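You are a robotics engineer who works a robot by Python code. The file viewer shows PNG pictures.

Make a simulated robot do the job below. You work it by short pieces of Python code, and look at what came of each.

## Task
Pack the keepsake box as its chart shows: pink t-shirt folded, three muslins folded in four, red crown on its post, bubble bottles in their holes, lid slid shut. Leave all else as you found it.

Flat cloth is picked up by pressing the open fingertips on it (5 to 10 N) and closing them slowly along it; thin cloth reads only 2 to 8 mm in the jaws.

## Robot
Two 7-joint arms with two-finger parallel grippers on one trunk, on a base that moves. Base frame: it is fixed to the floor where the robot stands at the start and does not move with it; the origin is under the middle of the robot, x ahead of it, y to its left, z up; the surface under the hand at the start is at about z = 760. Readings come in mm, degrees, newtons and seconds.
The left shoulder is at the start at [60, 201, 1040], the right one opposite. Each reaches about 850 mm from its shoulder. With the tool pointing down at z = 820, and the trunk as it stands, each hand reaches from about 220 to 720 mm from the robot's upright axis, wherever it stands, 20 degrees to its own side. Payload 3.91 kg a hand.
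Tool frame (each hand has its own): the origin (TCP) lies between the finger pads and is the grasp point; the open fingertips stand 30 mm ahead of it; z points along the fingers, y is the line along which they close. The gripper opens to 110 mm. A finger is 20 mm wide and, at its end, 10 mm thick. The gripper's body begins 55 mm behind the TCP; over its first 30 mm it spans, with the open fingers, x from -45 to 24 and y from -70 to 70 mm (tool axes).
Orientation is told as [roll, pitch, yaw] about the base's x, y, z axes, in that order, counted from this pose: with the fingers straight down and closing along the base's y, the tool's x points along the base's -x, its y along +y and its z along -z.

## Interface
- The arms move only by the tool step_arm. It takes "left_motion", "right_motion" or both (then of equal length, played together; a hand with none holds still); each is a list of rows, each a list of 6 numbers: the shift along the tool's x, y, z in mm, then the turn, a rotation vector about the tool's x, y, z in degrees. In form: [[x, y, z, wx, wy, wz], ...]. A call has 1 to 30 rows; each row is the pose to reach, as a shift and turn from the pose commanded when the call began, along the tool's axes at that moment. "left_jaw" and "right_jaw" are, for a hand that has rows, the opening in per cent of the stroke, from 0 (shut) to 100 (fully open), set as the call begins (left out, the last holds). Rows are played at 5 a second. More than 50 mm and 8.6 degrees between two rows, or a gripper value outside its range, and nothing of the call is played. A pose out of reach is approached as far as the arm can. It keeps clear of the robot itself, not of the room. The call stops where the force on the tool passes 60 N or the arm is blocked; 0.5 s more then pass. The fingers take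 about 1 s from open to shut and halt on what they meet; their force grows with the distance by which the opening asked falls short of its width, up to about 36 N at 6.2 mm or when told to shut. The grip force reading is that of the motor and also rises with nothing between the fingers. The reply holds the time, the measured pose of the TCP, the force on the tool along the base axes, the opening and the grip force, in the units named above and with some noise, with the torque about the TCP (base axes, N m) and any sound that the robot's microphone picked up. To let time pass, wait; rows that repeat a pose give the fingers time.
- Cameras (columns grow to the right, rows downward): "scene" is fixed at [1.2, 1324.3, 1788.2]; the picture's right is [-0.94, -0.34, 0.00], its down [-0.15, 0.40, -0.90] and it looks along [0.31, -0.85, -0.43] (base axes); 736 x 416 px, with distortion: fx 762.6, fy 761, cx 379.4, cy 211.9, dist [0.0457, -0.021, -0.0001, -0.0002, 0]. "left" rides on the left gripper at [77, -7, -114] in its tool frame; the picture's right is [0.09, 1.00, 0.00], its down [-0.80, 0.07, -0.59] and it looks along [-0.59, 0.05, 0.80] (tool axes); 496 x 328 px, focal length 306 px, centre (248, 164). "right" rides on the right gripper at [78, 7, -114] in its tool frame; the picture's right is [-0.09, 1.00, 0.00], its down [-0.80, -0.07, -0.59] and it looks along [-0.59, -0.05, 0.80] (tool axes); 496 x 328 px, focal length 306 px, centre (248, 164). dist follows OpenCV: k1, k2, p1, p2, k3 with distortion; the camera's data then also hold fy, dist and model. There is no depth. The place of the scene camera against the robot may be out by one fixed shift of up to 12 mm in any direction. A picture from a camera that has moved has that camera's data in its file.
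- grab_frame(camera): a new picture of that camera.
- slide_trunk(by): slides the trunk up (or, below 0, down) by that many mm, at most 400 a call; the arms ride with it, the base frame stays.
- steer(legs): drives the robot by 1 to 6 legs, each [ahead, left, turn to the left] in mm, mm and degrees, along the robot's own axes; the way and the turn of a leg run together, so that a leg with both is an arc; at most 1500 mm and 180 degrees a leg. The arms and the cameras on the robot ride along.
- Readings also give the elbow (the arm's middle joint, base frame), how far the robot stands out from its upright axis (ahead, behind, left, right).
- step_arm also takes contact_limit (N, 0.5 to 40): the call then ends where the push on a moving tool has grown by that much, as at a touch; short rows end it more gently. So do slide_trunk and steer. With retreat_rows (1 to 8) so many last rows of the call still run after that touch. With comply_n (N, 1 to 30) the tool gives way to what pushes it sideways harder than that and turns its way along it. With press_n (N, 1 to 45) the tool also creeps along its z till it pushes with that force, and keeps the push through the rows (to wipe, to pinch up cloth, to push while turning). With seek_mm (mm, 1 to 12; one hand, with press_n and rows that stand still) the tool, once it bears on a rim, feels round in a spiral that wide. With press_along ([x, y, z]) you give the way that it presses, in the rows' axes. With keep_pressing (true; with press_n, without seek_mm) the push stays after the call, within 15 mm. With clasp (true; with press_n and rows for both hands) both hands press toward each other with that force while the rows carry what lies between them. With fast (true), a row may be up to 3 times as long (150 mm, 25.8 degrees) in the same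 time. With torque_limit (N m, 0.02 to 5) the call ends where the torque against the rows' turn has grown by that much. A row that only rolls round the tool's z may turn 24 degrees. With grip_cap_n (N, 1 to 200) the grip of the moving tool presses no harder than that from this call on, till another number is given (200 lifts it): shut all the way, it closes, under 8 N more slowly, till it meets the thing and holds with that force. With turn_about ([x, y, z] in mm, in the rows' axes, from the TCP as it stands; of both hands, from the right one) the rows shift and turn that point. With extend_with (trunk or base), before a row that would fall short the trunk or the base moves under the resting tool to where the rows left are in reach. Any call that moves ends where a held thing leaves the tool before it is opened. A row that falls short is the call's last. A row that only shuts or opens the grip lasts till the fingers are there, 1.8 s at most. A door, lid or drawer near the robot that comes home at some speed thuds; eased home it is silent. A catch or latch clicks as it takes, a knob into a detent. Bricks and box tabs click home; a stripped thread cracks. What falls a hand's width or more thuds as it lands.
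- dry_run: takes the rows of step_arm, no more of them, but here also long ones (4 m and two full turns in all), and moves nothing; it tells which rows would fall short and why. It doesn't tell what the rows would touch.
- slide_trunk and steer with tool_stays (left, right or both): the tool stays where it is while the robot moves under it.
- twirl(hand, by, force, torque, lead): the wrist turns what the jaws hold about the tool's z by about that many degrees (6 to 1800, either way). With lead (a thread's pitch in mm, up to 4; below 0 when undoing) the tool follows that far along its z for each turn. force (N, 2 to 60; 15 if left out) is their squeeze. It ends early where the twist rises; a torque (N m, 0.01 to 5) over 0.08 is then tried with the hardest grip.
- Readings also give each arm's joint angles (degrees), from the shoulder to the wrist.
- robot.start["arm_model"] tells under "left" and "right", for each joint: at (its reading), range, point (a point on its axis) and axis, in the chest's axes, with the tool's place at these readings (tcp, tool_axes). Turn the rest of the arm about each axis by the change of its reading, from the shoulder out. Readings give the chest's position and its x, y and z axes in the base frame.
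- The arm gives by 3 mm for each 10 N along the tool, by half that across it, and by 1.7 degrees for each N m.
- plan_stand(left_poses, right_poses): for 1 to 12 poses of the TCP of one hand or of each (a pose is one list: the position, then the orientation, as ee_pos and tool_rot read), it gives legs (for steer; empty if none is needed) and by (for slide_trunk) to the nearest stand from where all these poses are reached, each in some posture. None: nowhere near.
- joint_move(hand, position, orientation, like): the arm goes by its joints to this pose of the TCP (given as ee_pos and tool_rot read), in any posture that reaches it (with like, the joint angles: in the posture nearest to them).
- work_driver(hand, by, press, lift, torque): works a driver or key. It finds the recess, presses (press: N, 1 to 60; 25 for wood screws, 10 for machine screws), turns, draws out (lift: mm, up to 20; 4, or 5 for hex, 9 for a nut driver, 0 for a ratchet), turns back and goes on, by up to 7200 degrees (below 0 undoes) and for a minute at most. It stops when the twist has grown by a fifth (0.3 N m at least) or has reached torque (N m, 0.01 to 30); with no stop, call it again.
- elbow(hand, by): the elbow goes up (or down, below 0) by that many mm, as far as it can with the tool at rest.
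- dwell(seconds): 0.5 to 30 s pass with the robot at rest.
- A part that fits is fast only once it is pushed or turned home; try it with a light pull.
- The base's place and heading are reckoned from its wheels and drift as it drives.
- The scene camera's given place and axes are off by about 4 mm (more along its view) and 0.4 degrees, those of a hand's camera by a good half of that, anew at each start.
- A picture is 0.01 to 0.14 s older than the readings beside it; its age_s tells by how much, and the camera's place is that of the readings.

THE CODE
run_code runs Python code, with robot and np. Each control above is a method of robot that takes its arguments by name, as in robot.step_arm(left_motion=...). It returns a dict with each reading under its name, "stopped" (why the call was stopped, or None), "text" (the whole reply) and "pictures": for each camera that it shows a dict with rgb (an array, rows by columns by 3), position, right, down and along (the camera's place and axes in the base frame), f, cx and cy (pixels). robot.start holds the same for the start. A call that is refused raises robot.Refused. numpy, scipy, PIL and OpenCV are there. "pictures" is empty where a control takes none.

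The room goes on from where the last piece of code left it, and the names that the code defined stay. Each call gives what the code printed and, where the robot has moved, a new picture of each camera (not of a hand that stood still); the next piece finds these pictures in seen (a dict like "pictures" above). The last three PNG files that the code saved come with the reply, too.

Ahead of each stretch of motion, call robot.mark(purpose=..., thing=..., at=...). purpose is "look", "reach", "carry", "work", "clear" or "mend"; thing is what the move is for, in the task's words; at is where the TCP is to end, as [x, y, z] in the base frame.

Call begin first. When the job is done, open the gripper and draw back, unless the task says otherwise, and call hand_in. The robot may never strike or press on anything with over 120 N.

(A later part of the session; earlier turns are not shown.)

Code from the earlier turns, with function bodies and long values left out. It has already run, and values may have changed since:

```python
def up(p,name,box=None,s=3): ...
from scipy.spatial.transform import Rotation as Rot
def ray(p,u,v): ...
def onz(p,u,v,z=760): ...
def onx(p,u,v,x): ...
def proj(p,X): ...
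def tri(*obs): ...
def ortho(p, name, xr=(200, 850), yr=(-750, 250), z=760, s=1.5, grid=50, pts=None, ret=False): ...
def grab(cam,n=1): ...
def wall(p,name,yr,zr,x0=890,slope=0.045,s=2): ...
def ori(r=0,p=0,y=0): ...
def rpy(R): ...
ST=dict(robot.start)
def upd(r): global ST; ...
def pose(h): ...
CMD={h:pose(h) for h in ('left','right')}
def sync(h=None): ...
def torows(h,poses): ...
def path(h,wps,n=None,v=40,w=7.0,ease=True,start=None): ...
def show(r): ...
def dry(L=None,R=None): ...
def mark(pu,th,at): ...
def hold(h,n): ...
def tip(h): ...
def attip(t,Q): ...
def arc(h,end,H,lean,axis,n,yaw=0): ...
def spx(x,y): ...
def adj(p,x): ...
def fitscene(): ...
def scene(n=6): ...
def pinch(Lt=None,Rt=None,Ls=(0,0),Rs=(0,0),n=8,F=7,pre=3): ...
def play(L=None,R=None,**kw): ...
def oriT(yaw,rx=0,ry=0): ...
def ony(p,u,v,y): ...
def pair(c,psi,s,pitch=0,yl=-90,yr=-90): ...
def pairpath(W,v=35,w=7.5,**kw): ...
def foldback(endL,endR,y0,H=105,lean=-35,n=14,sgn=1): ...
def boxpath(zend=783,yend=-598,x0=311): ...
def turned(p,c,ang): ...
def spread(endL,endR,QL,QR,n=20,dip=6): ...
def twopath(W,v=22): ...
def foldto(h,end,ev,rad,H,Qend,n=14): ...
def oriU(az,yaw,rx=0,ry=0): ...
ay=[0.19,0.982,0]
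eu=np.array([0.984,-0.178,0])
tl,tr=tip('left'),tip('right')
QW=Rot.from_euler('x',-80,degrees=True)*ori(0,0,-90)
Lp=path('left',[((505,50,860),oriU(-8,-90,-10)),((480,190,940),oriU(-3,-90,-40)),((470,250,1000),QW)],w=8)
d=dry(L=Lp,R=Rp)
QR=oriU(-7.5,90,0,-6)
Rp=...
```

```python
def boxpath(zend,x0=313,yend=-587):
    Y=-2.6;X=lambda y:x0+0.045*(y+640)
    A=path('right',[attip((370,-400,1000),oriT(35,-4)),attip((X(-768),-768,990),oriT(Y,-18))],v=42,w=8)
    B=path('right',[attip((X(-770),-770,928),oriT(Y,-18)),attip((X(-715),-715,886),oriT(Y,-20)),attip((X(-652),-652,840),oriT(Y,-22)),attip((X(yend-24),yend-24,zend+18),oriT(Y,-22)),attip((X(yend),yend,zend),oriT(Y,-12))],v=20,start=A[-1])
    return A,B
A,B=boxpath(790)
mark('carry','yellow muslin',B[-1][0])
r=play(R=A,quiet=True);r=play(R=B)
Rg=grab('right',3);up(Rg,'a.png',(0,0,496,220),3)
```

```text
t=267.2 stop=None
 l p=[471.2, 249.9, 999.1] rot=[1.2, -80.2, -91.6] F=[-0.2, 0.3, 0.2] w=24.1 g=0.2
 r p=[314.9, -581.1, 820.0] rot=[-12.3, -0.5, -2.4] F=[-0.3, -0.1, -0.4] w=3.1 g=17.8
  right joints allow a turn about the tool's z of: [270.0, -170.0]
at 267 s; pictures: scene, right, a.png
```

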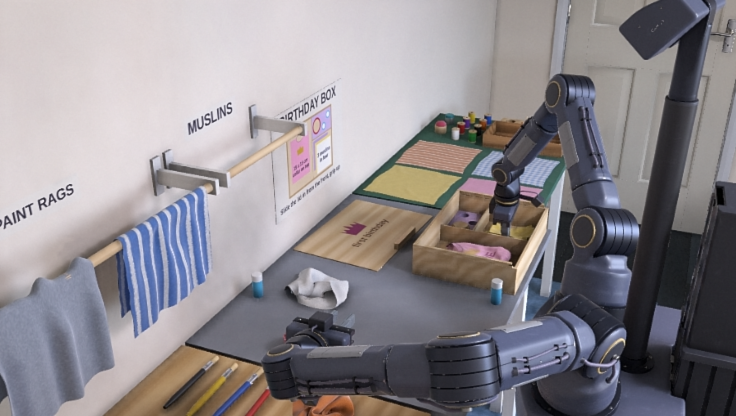

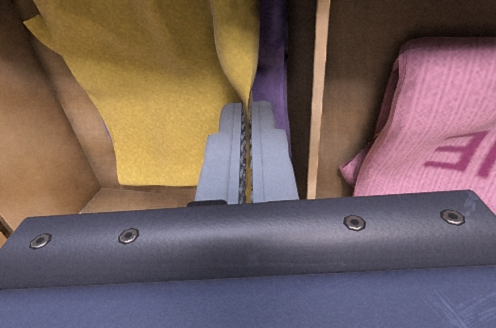

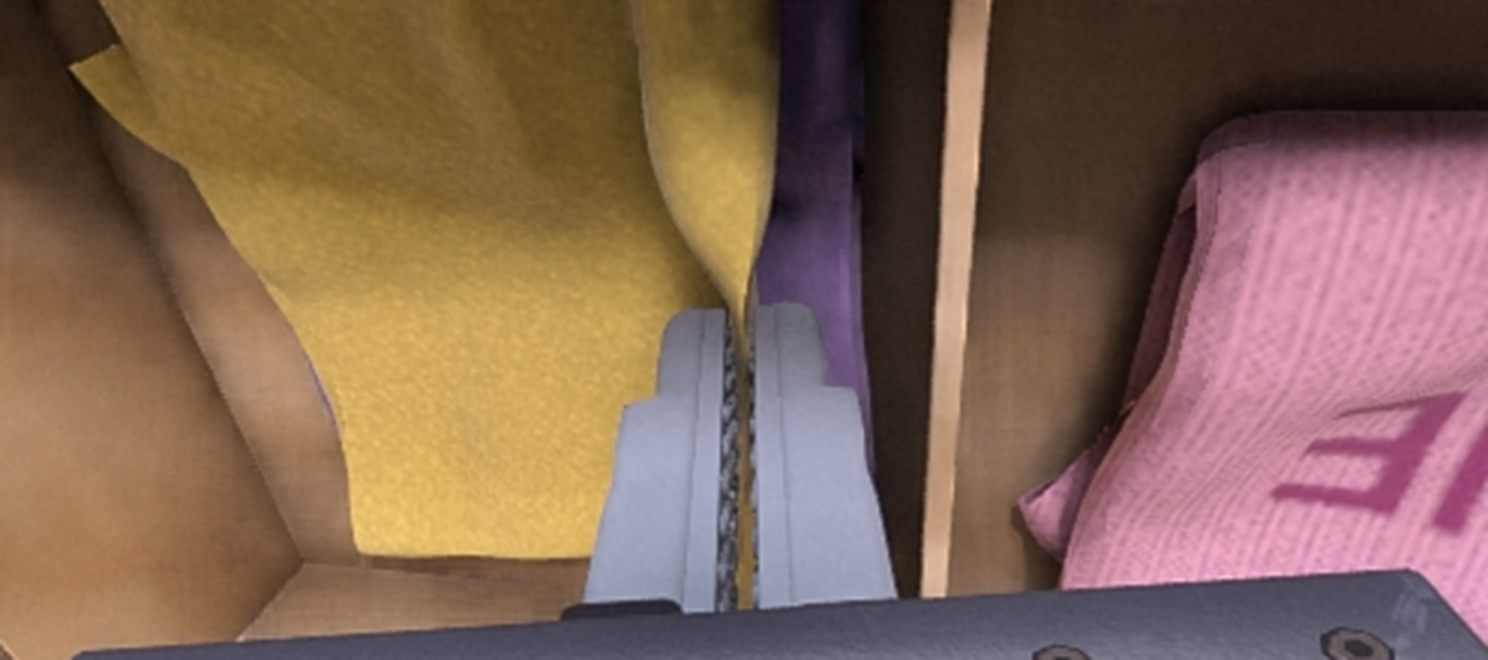

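```python
mark('clear','yellow muslin',(300,-600,975))
Rp=path('right',[attip((315.5,-585,789),oriT(-2.6,-9)),attip((315.5,-581,791),oriT(-2.6,-5))],n=3,ease=False)
r=play(R=Rp,rj=13,quiet=True)
Rp=path('right',[attip((316,-579,830),oriT(-2.6,-3)),attip((300,-600,950),oriT(-2.6,-4))],v=38)
r=play(R=Rp,rj=16,quiet=True)
Rg=grab('right',4);up(Rg,'a.png',(0,0,496,220),3)
mark('reach','white muslin',(620,-190,950))
Rp=path('right',[((480,-380,1000),oriT(0,0,-4)),((620,-190,950),oriT(0,0,-10))],v=42)
r=play(R=Rp,rj=60)
RW3=grab('right',6);up(RW3,'b.png',(100,0,400,200),5);S=scene(12);up(S,'c.png',(275,255,365,320),12)
```

```text
t=273.6 stop=None
 l p=[471.3, 250.8, 998.8] rot=[1.2, -80.2, -91.5] F=[-0.4, 0.4, 0.1] w=24.1 g=0.1
 r p=[619.0, -189.5, 950.3] rot=[-0.2, -9.9, -0.1] F=[-0.2, 0.0, -0.4] w=66.0 g=0.1
  right joints allow a turn about the tool's z of: [200.0, -200.0]
at 274 s; pictures: scene, right, a.png, b.png, c.png
```

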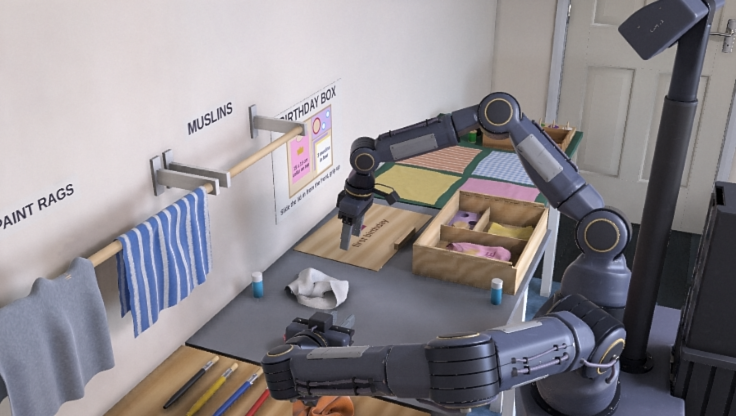

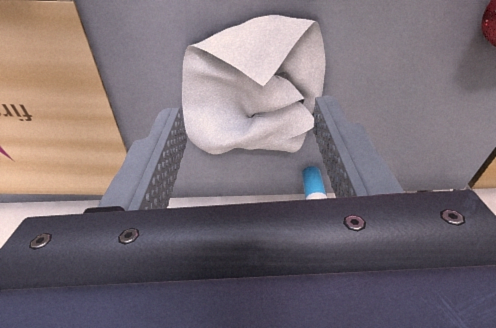

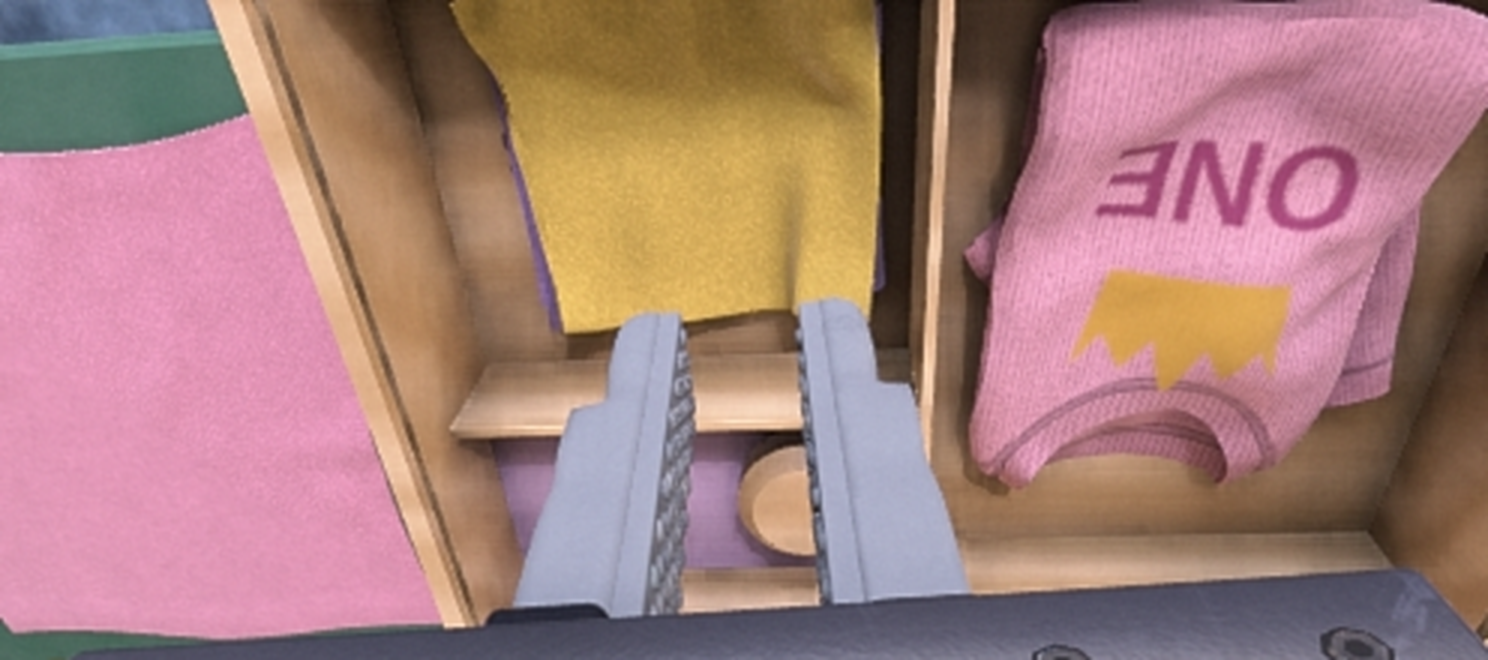

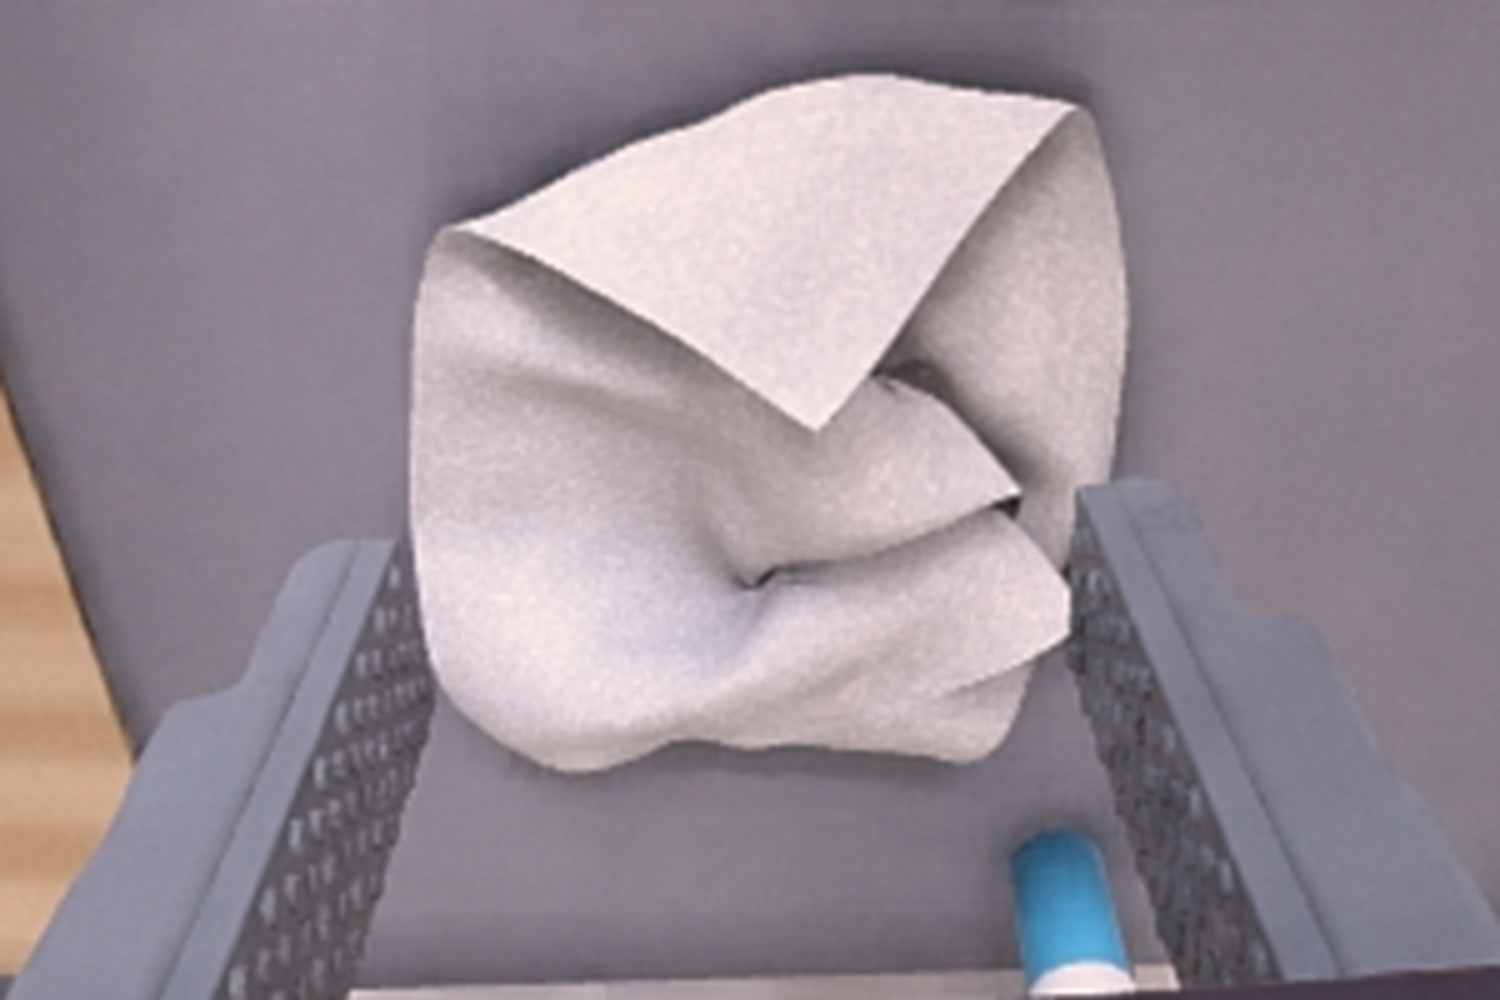

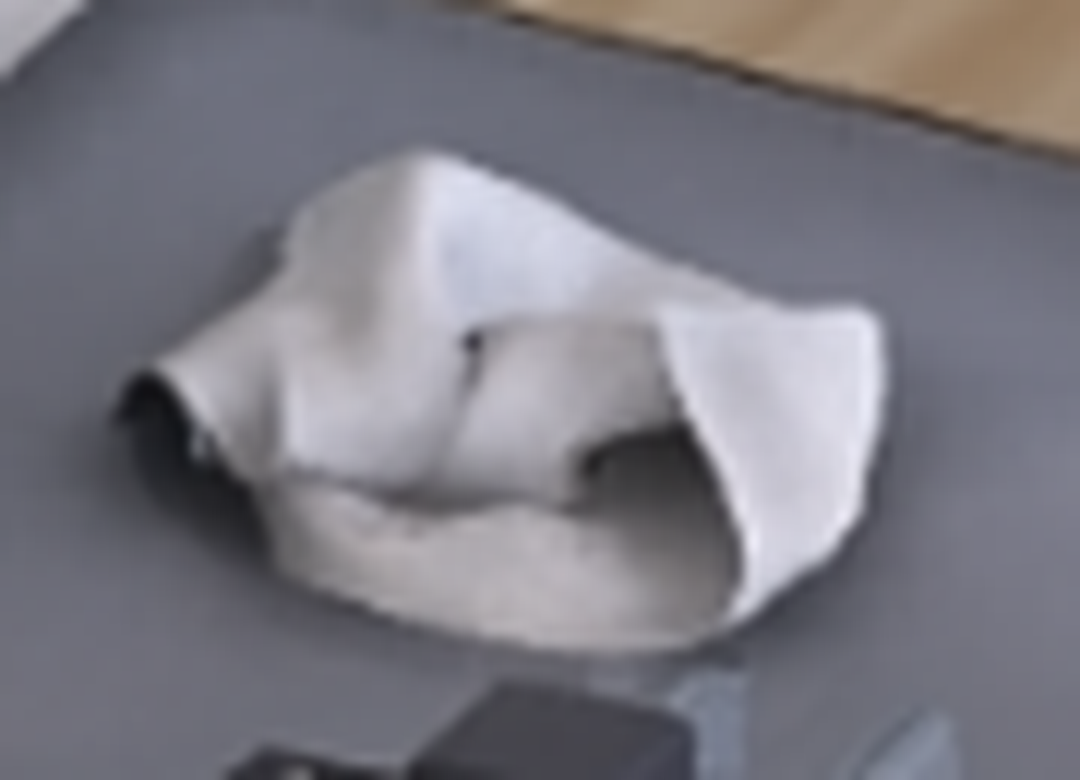

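```python
print(tri((RW3,263.6,86),(S,330,281)))
print(pose('right'),pose('left'))
```

```text
(array([ 674.7, -179.9,  803.9]), [1.7, 1.7])
(array([ 619. , -189.5,  950.3]), Rotation.from_matrix(array([[-1. ,  0. ,  0.2],
                            [ 0. ,  1. , -0. ],
                            [-0.2, -0. , -1. ]]))) (array([471.3, 250.8, 998.8]), Rotation.from_matrix(array([[ 0. ,  1. , -0. ],
                            [ 0.2, -0. , -1. ],
                            [-1. ,  0. , -0.2]])))
at 274 s; pictures: none, as the robot has not moved
```

```python
RW4=grab('right',6);S=scene(8)
up(RW4,'a.png',s=2.4)
up(S,'b.png',box=(260,230,420,330),s=7)
up(S,'c.png',s=1.6)
```

```text
at 274 s; pictures: a.png, b.png, c.png
```

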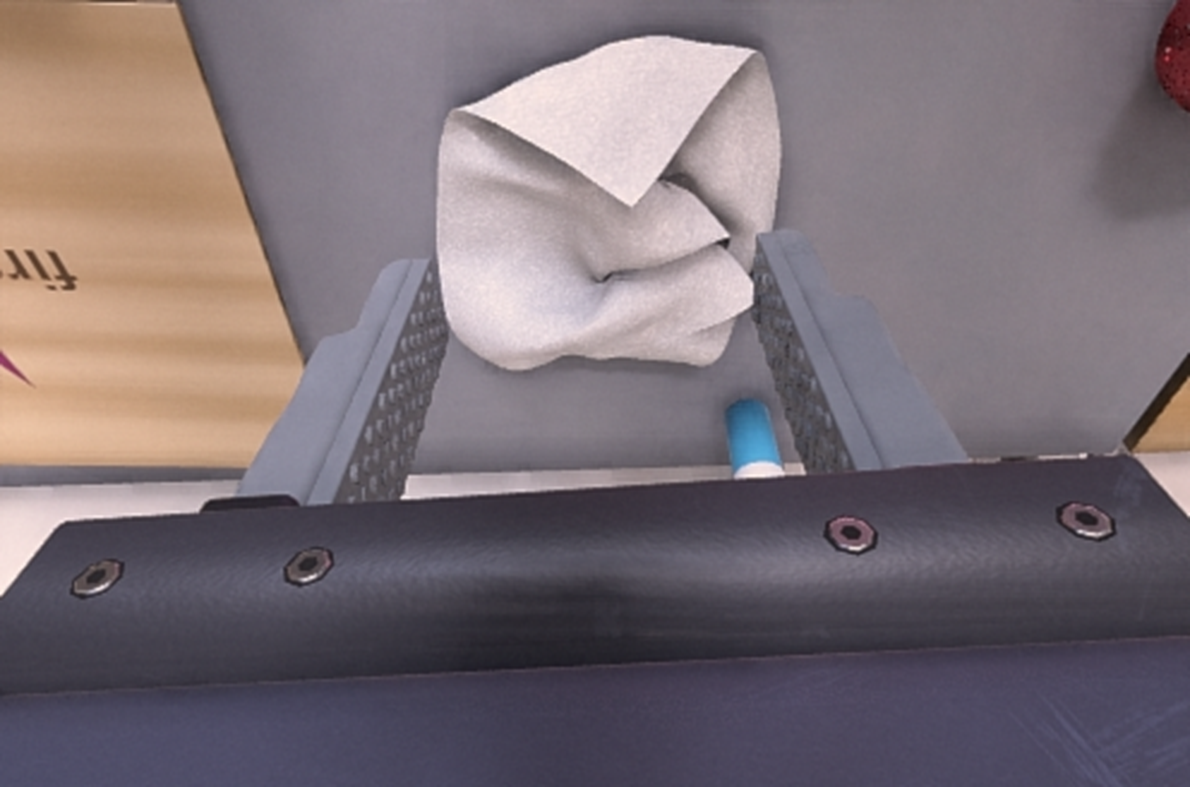

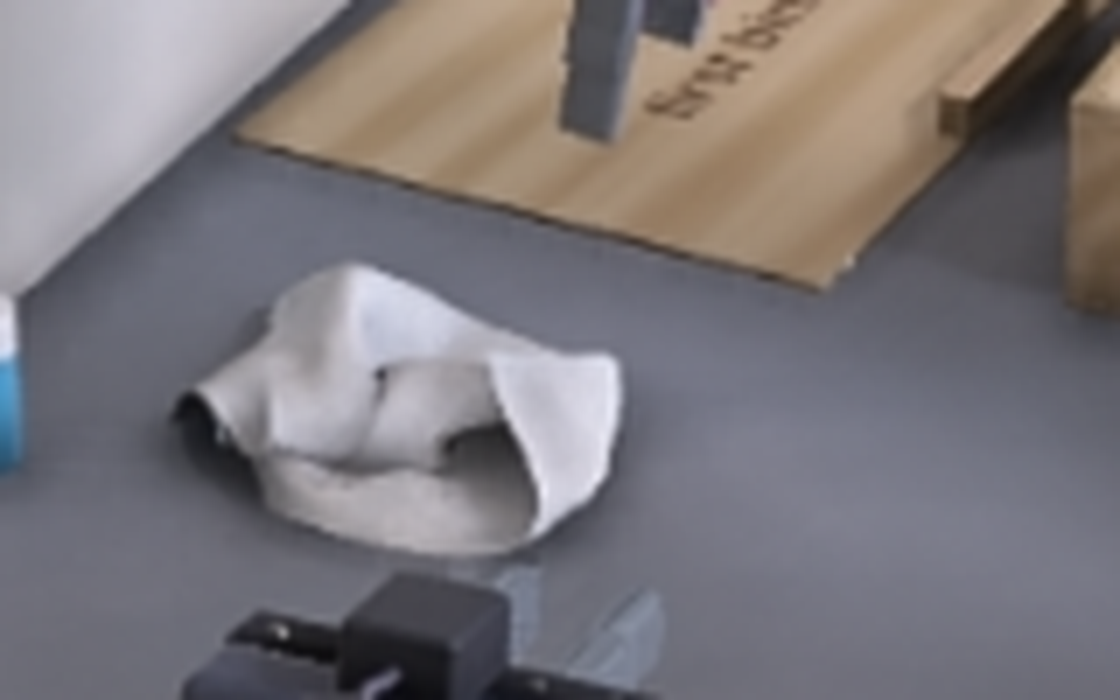

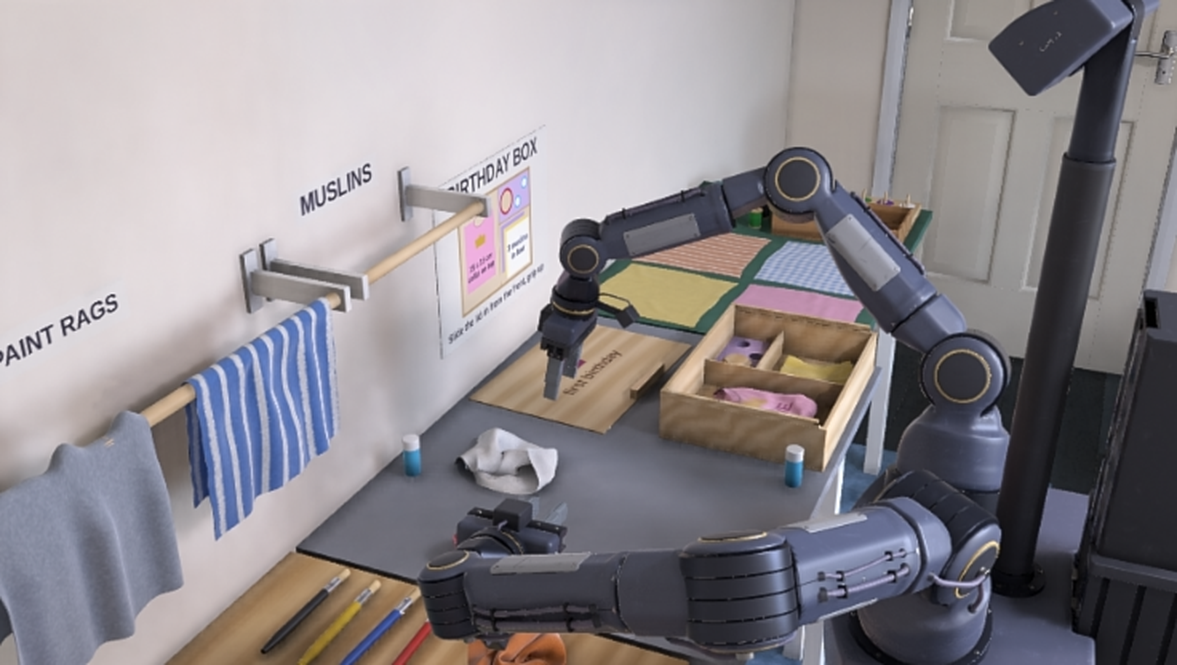

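```python
sc=lambda u,v:(S,u/7+260-0.5+0.07,v/7+230-0.5+0.07)
hc=lambda u,v:(RW4,u/2.4-0.3,v/2.4-0.3)
print('tip',tri(hc(632,206),sc(490,357)))
print('left base',tri(hc(755,50),sc(532,533)))
print('right base',tri(hc(455,110),sc(615,357)))
print('pit',tri(hc(603,279),sc(381,372)))
print('notch',tri(hc(662,180),sc(490,430)),tri(hc(725,240),sc(445,445)))
up(RW4,'a.png',box=(170,0,340,160),s=6)
up(S,'b.png',box=(280,260,355,315),s=14)
```

```text
tip (array([ 675.2, -180.3,  804.1]), [0.7, 0.7])
left base (array([ 637.9, -130.3,  767.1]), [0.6, 0.6])
right base (array([ 650.8, -246.3,  770.1]), [2.7, 2.7])
pit (array([ 726.1, -195.2,  779.9]), [1.5, 1.5])
notch (array([ 673.5, -167.7,  783.4]), [4.1, 4.1]) (array([ 686.7, -143.8,  794.8]), [12.2, 12.2])
at 274 s; pictures: a.png, b.png
```

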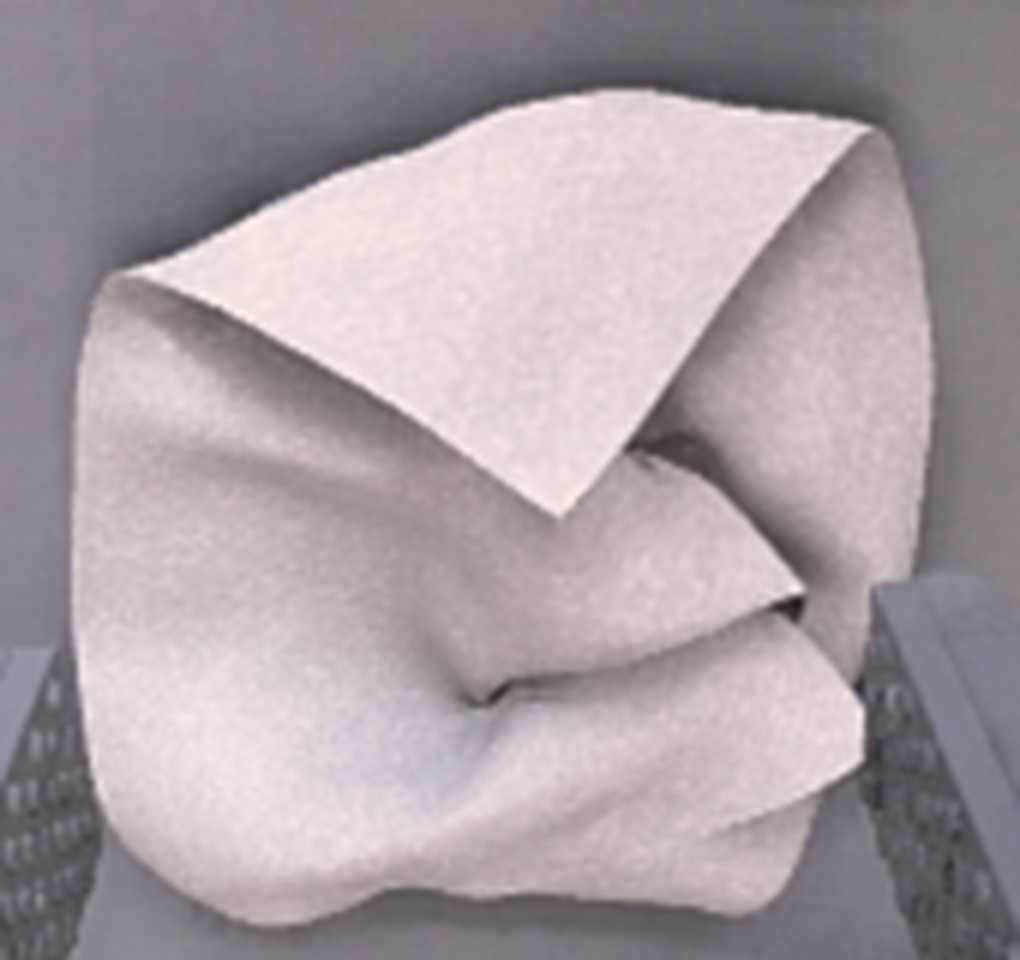

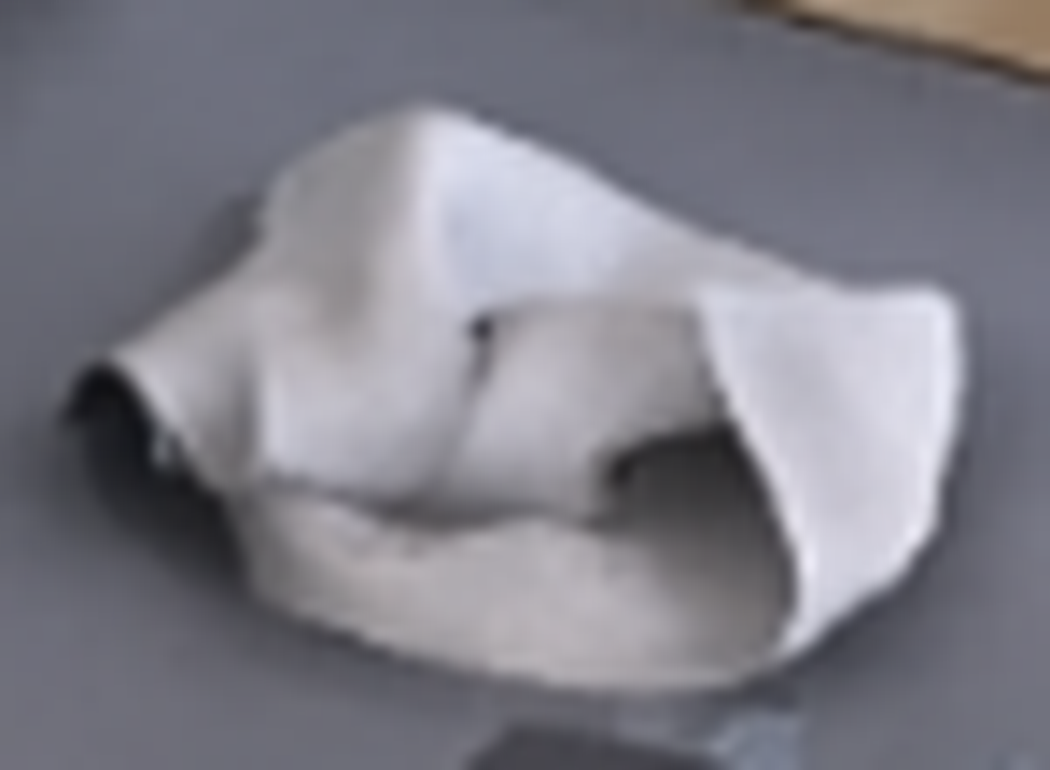

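```python
Q=oriT(-92)
tg=attip((660,-180,832),Q)
mark('reach','white muslin corner',attip((660,-180,789),Q)[0])
P=path('right',[attip((645,-184,880),oriT(-70,0,-2)),tg],w=8)
d=dry(R=P);print(d['text'][:200])
if 'every row' in d['text']:
    r=play(R=P,rj=42)
    RW5=grab('right',5);up(RW5,'a.png',s=2.4);S=scene(6);up(S,'b.png',box=(260,230,420,330),s=7)
```

```text
every row is in reach
every row is in reach
t=276.7 stop=None
 l p=[471.2, 250.9, 999.0] rot=[1.3, -80.2, -91.6] F=[-0.3, 0.2, 0.1] w=24.1 g=0.1
 r p=[658.9, -179.3, 862.1] rot=[0.1, 0.1, -91.9] F=[-0.3, 0.1, -0.2] w=45.9 g=0.1
  right joints allow a turn about the tool's z of: [80.0, -280.0]
at 277 s; pictures: scene, right, a.png, b.png
```

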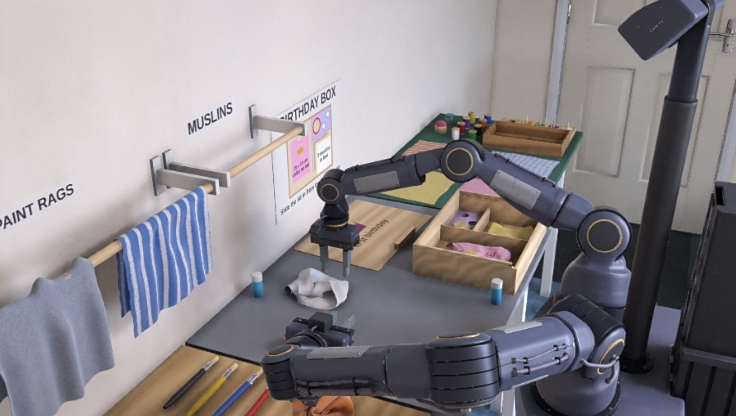

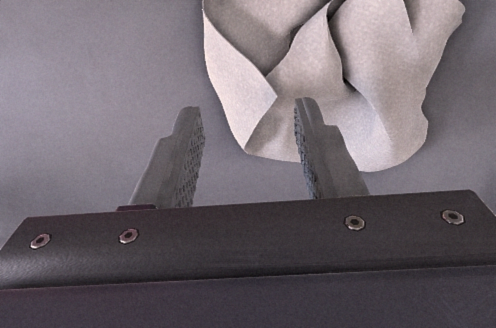

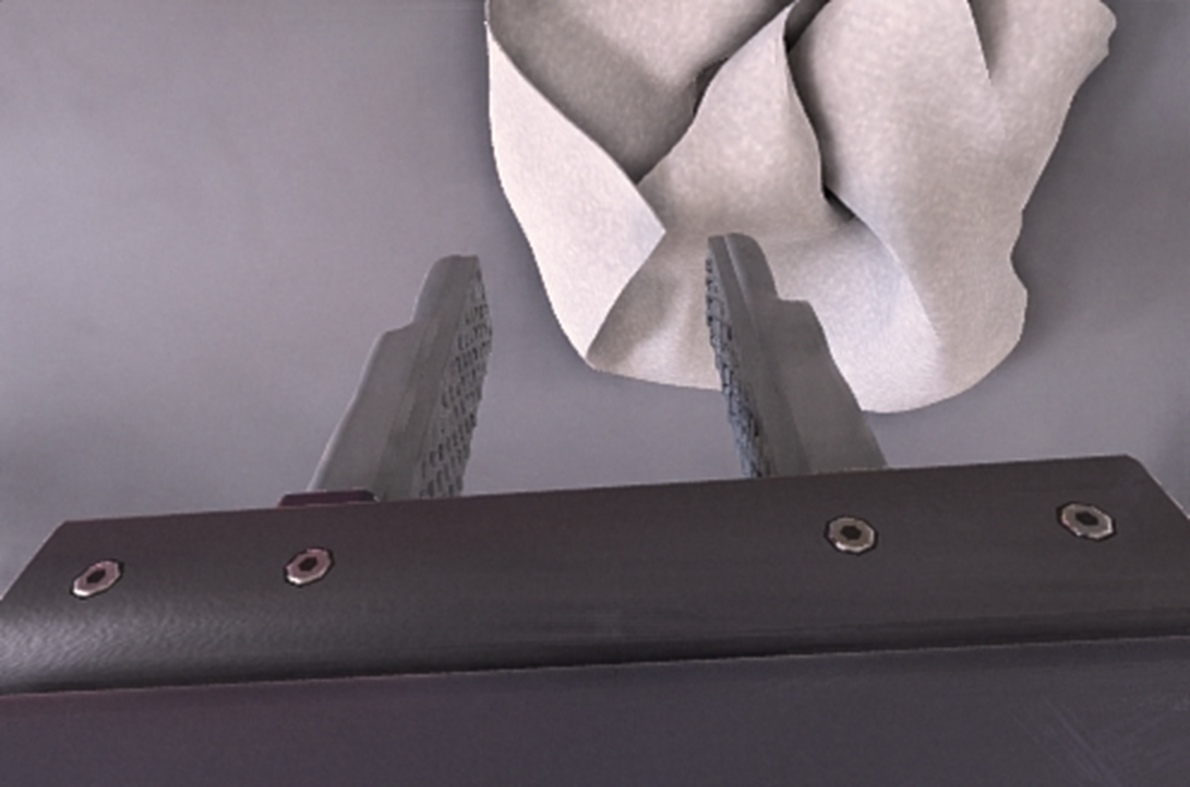

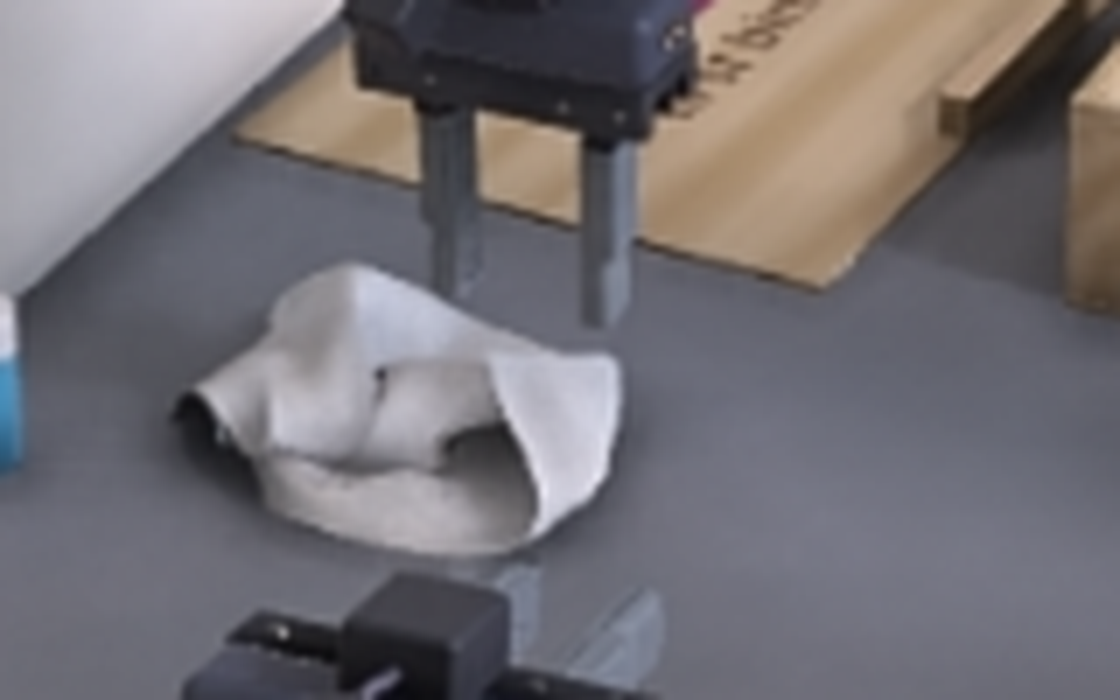

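```python
h5=lambda u,v:(RW5,u/2.4-0.3,v/2.4-0.3)
print(tri(h5(665,231),hc(632,206)),tri(h5(665,231),hc(632,206),sc(490,357)))
print('pit',tri(h5(828,195),hc(603,279)))
print('2nd',tri(h5(785,25),hc(725,238)))
print(tip('right'))
```

```text
(array([ 675.4, -180.4,  805.2]), [0.1, 0.1]) (array([ 675.4, -180.6,  804. ]), [0.4, 0.7, 0.8])
pit (array([ 726.1, -192.1,  777. ]), [4.6, 4.6])
2nd (array([ 708.2, -141.3,  784.2]), [0.1, 0.1])
[ 660. -180.  832.]
at 277 s; pictures: none, as the robot has not moved
```

```python
Q=CMD['right'][1]
P=path('right',[attip((661,-181,788),Q)],v=16)
play(R=P)
RW6=grab('right',3);up(RW6,'a.png',s=2.4)
mark('reach','white muslin corner',attip((651,-180.5,794),Q)[0])
P=path('right',[attip((651,-180.5,794),Q)],n=10,ease=False)
P=P+[P[-1]]*3
play(R=P,rj=0,grip_cap_n=7)
RW7=grab('right',3);up(RW7,'b.png',s=2.4)
```

```text
t=277.9 stop=None
 l p=[471.2, 250.9, 998.9] rot=[1.2, -80.2, -91.6] F=[-0.3, 0.3, 0.0] w=24.1 g=0.0
 r p=[660.0, -180.4, 818.1] rot=[0.2, 0.1, -91.8] F=[-0.2, 0.1, -0.1] w=45.9 g=0.0
  right joints allow a turn about the tool's z of: [80.0, -280.0]
t=280.9 stop=None
 l p=[471.3, 251.0, 998.8] rot=[1.2, -80.2, -91.6] F=[-0.5, 0.2, 0.2] w=24.1 g=0.1
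 r p=[650.1, -179.9, 824.0] rot=[0.3, 0.0, -91.8] F=[-0.3, -0.1, -0.6] w=1.7 g=31.1
  left_mean force: [-0.3, 0.2, 0.19]
  right_mean force: [-0.19, 0.05, -0.4]
  right joints allow a turn about the tool's z of: [80.0, -290.0]
at 281 s; pictures: scene, right, a.png, b.png
```

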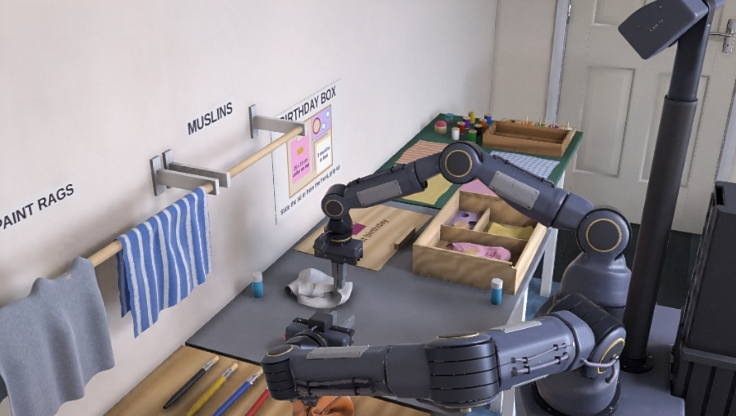

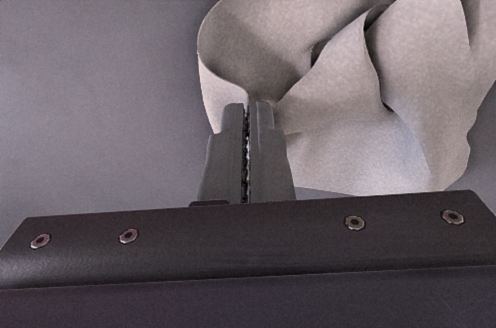

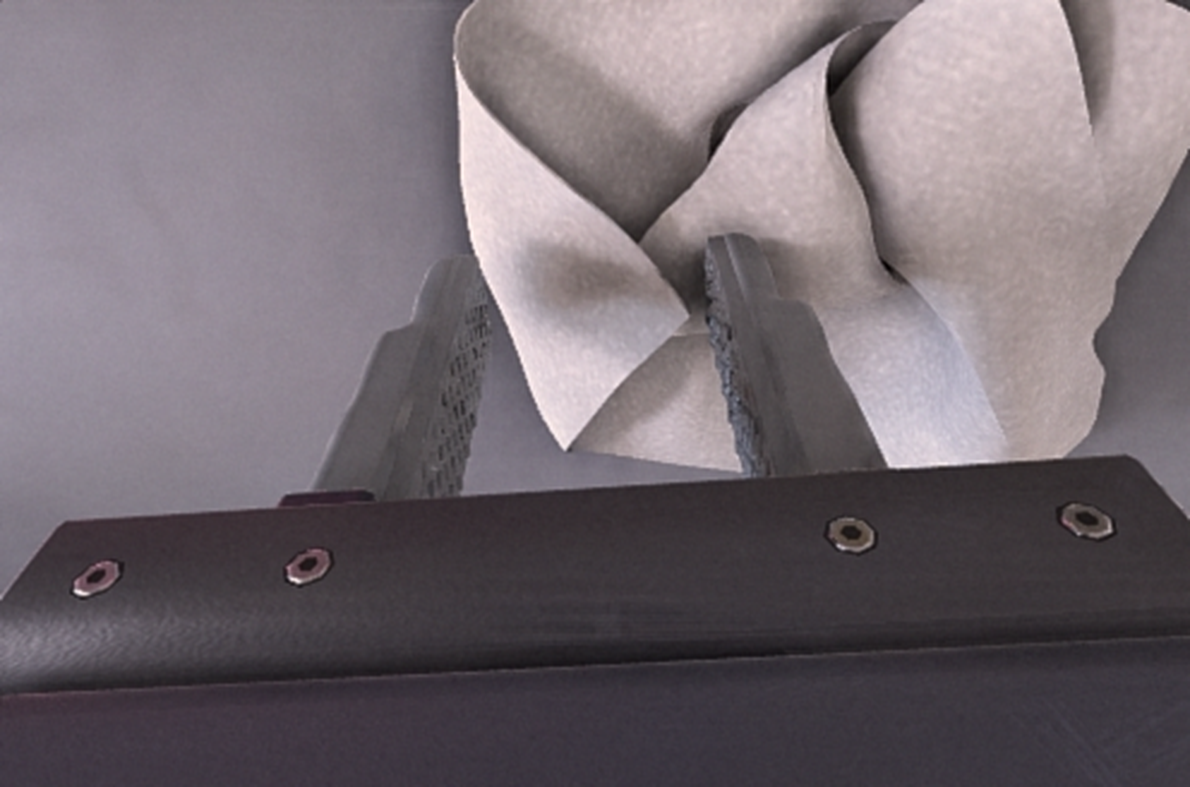

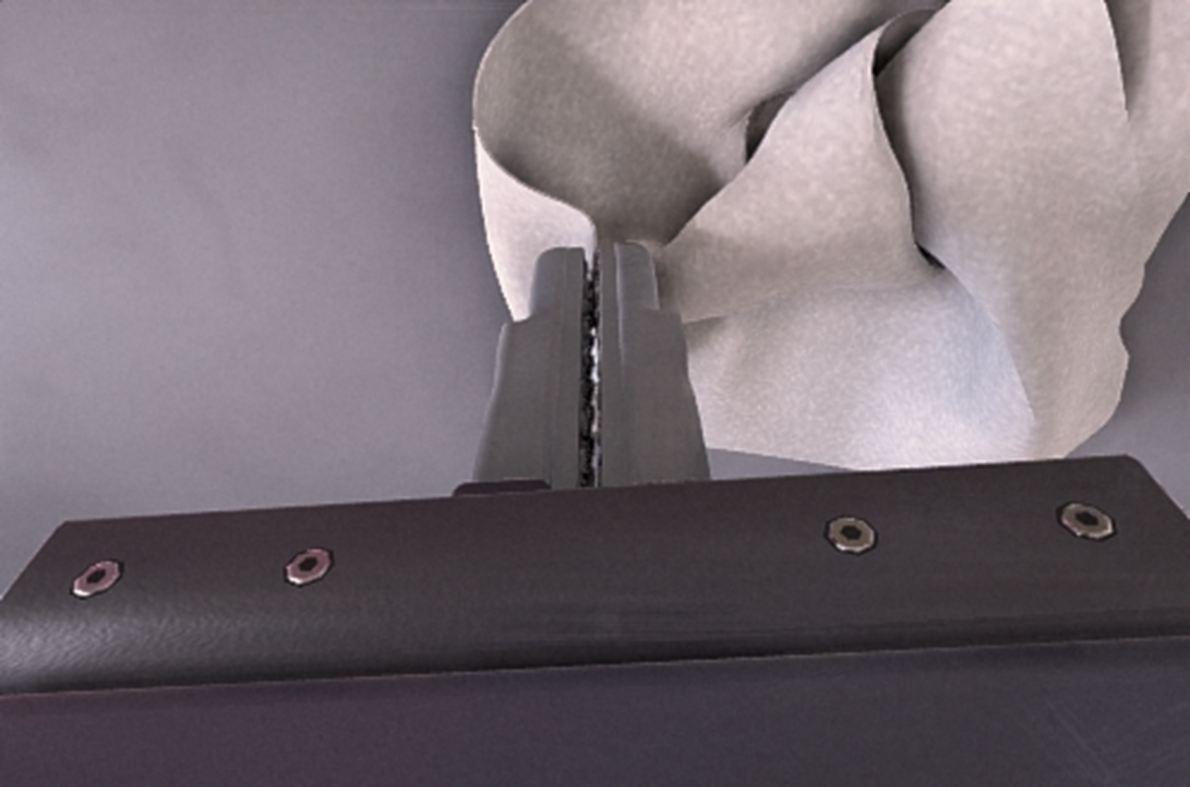

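```python
Q=oriT(-90)
tg=attip((435,-20,1225),Q)
mark('carry','white muslin',tg[0])
P=path('right',[attip((635,-180,900),Q),attip((560,-160,1090),Q),attip((480,-80,1190),Q),tg],v=28)
d=dry(R=P);print(d['text'][:200],len(P))
if 'every row' in d['text']:
    play(R=P,grip_cap_n=22)
    robot.dwell(seconds=2)
    S=scene(4);up(S,'b.png',box=(330,100,560,380),s=3.5)
    LW=grab('left',3);up(LW,'a.png',s=2.4);RW=grab('right',3);up(RW,'c.png',s=2)
```

```text
every row is in reach
every row is in reach 21
t=285.4 stop=None
 l p=[471.3, 251.0, 998.8] rot=[1.2, -80.2, -91.5] F=[0.2, 0.4, -0.1] w=24.1 g=0.0
 r p=[434.8, -19.1, 1254.5] rot=[-0.2, -0.2, -89.9] F=[-0.1, 0.1, -0.4] w=1.7 g=21.9
  right joints allow a turn about the tool's z of: [50.0, -300.0]
at 288 s; pictures: scene, right, b.png, a.png, c.png
```

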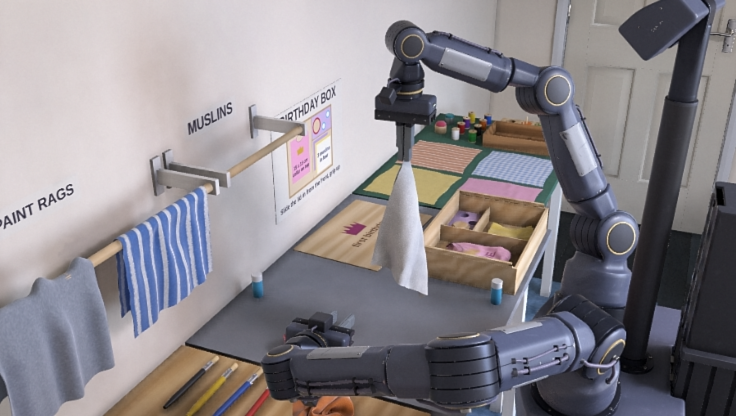

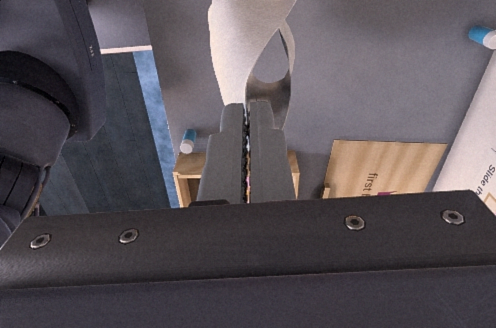

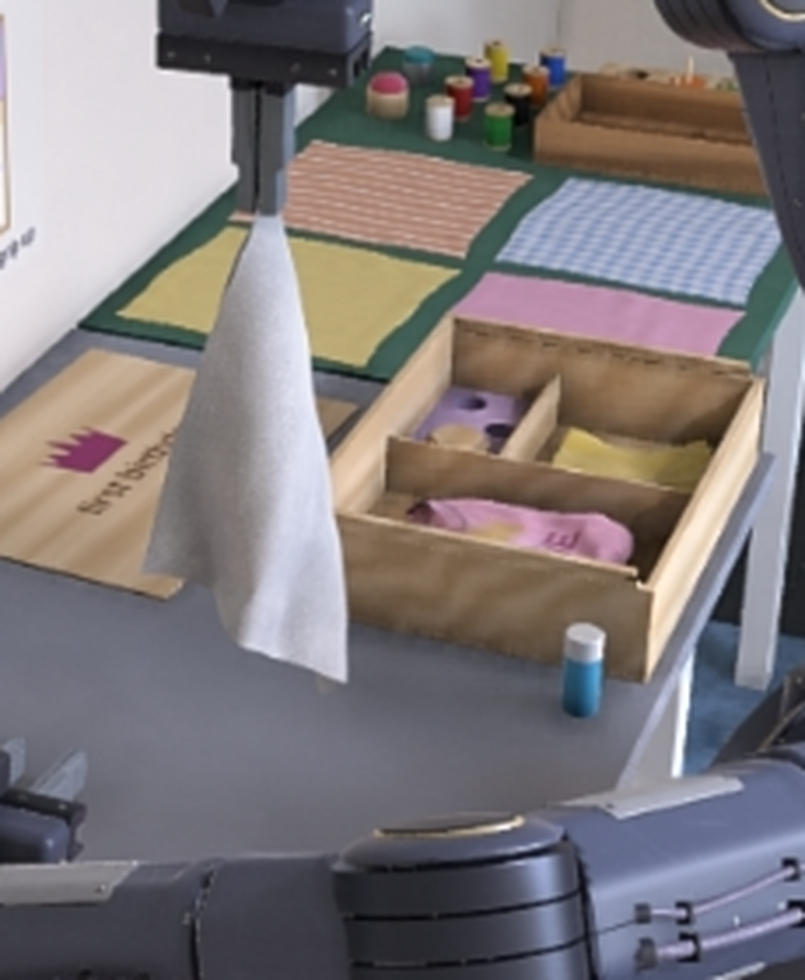

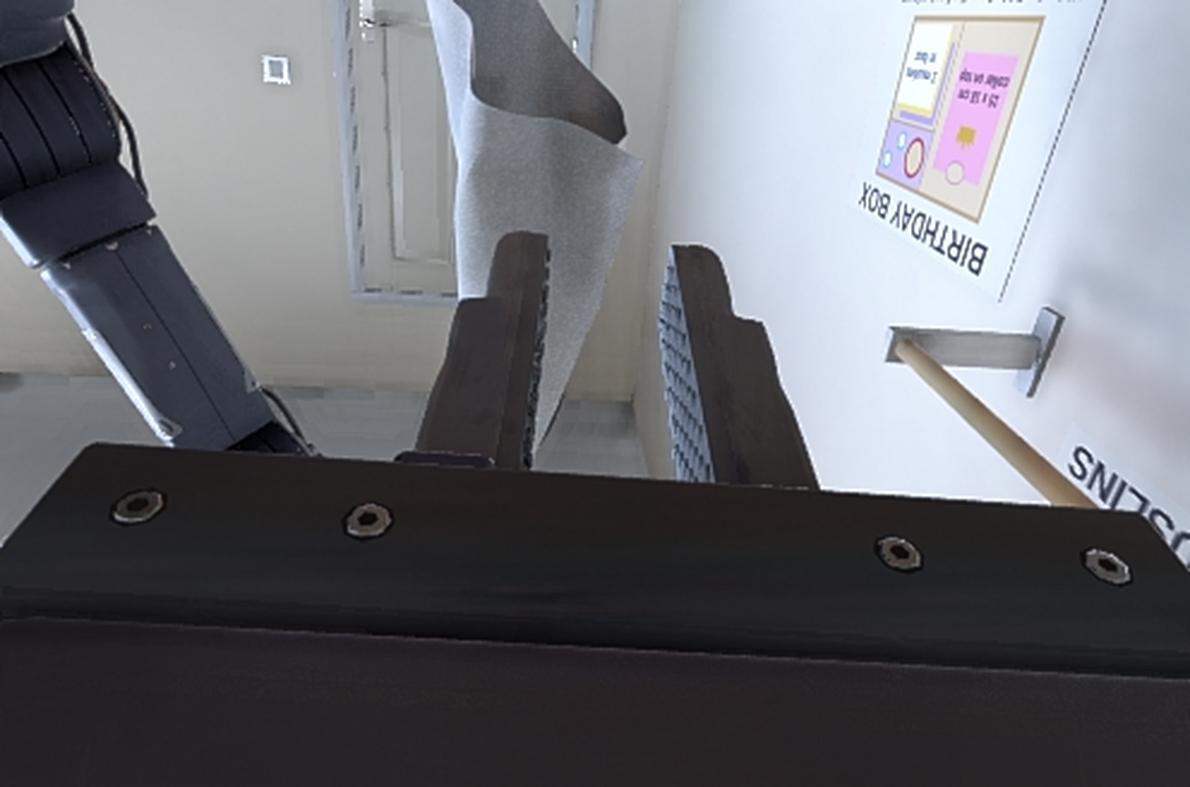

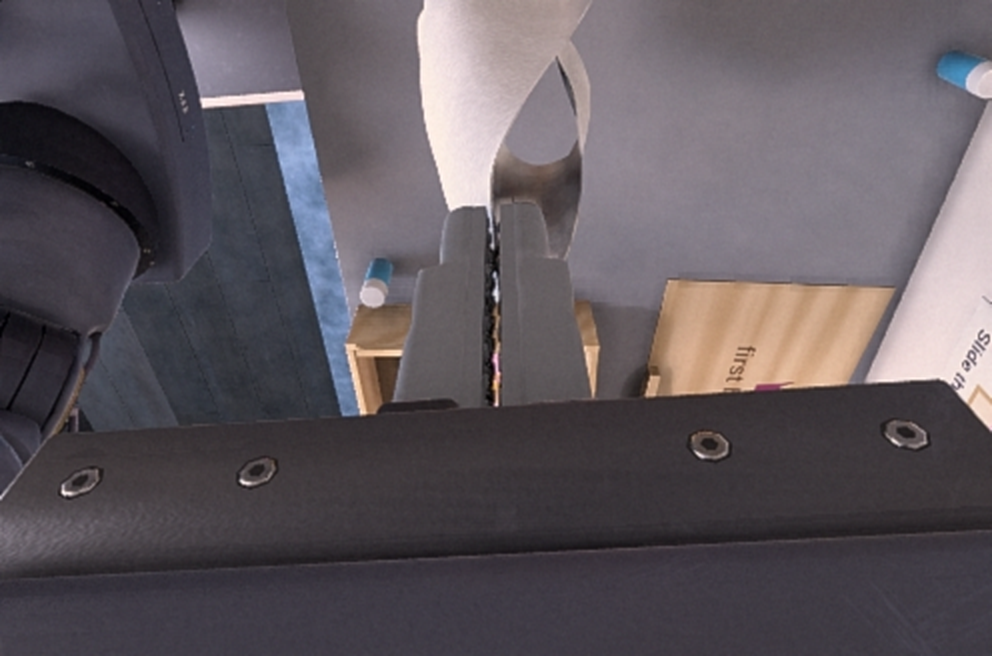

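```python
S=scene(5);LW=grab('left',5)
up(S,'b.png',box=(360,190,440,310),s=8);up(LW,'a.png',box=(160,0,300,140),s=7)
print(tri((LW,643/2.4-.3,160/2.4-.3),(S,143/3.5+330-.36,572/3.5+100-.36)))
```

```text
(array([492.9,  18. , 995.2]), [1.8, 1.8])
at 289 s; pictures: b.png, a.png
```

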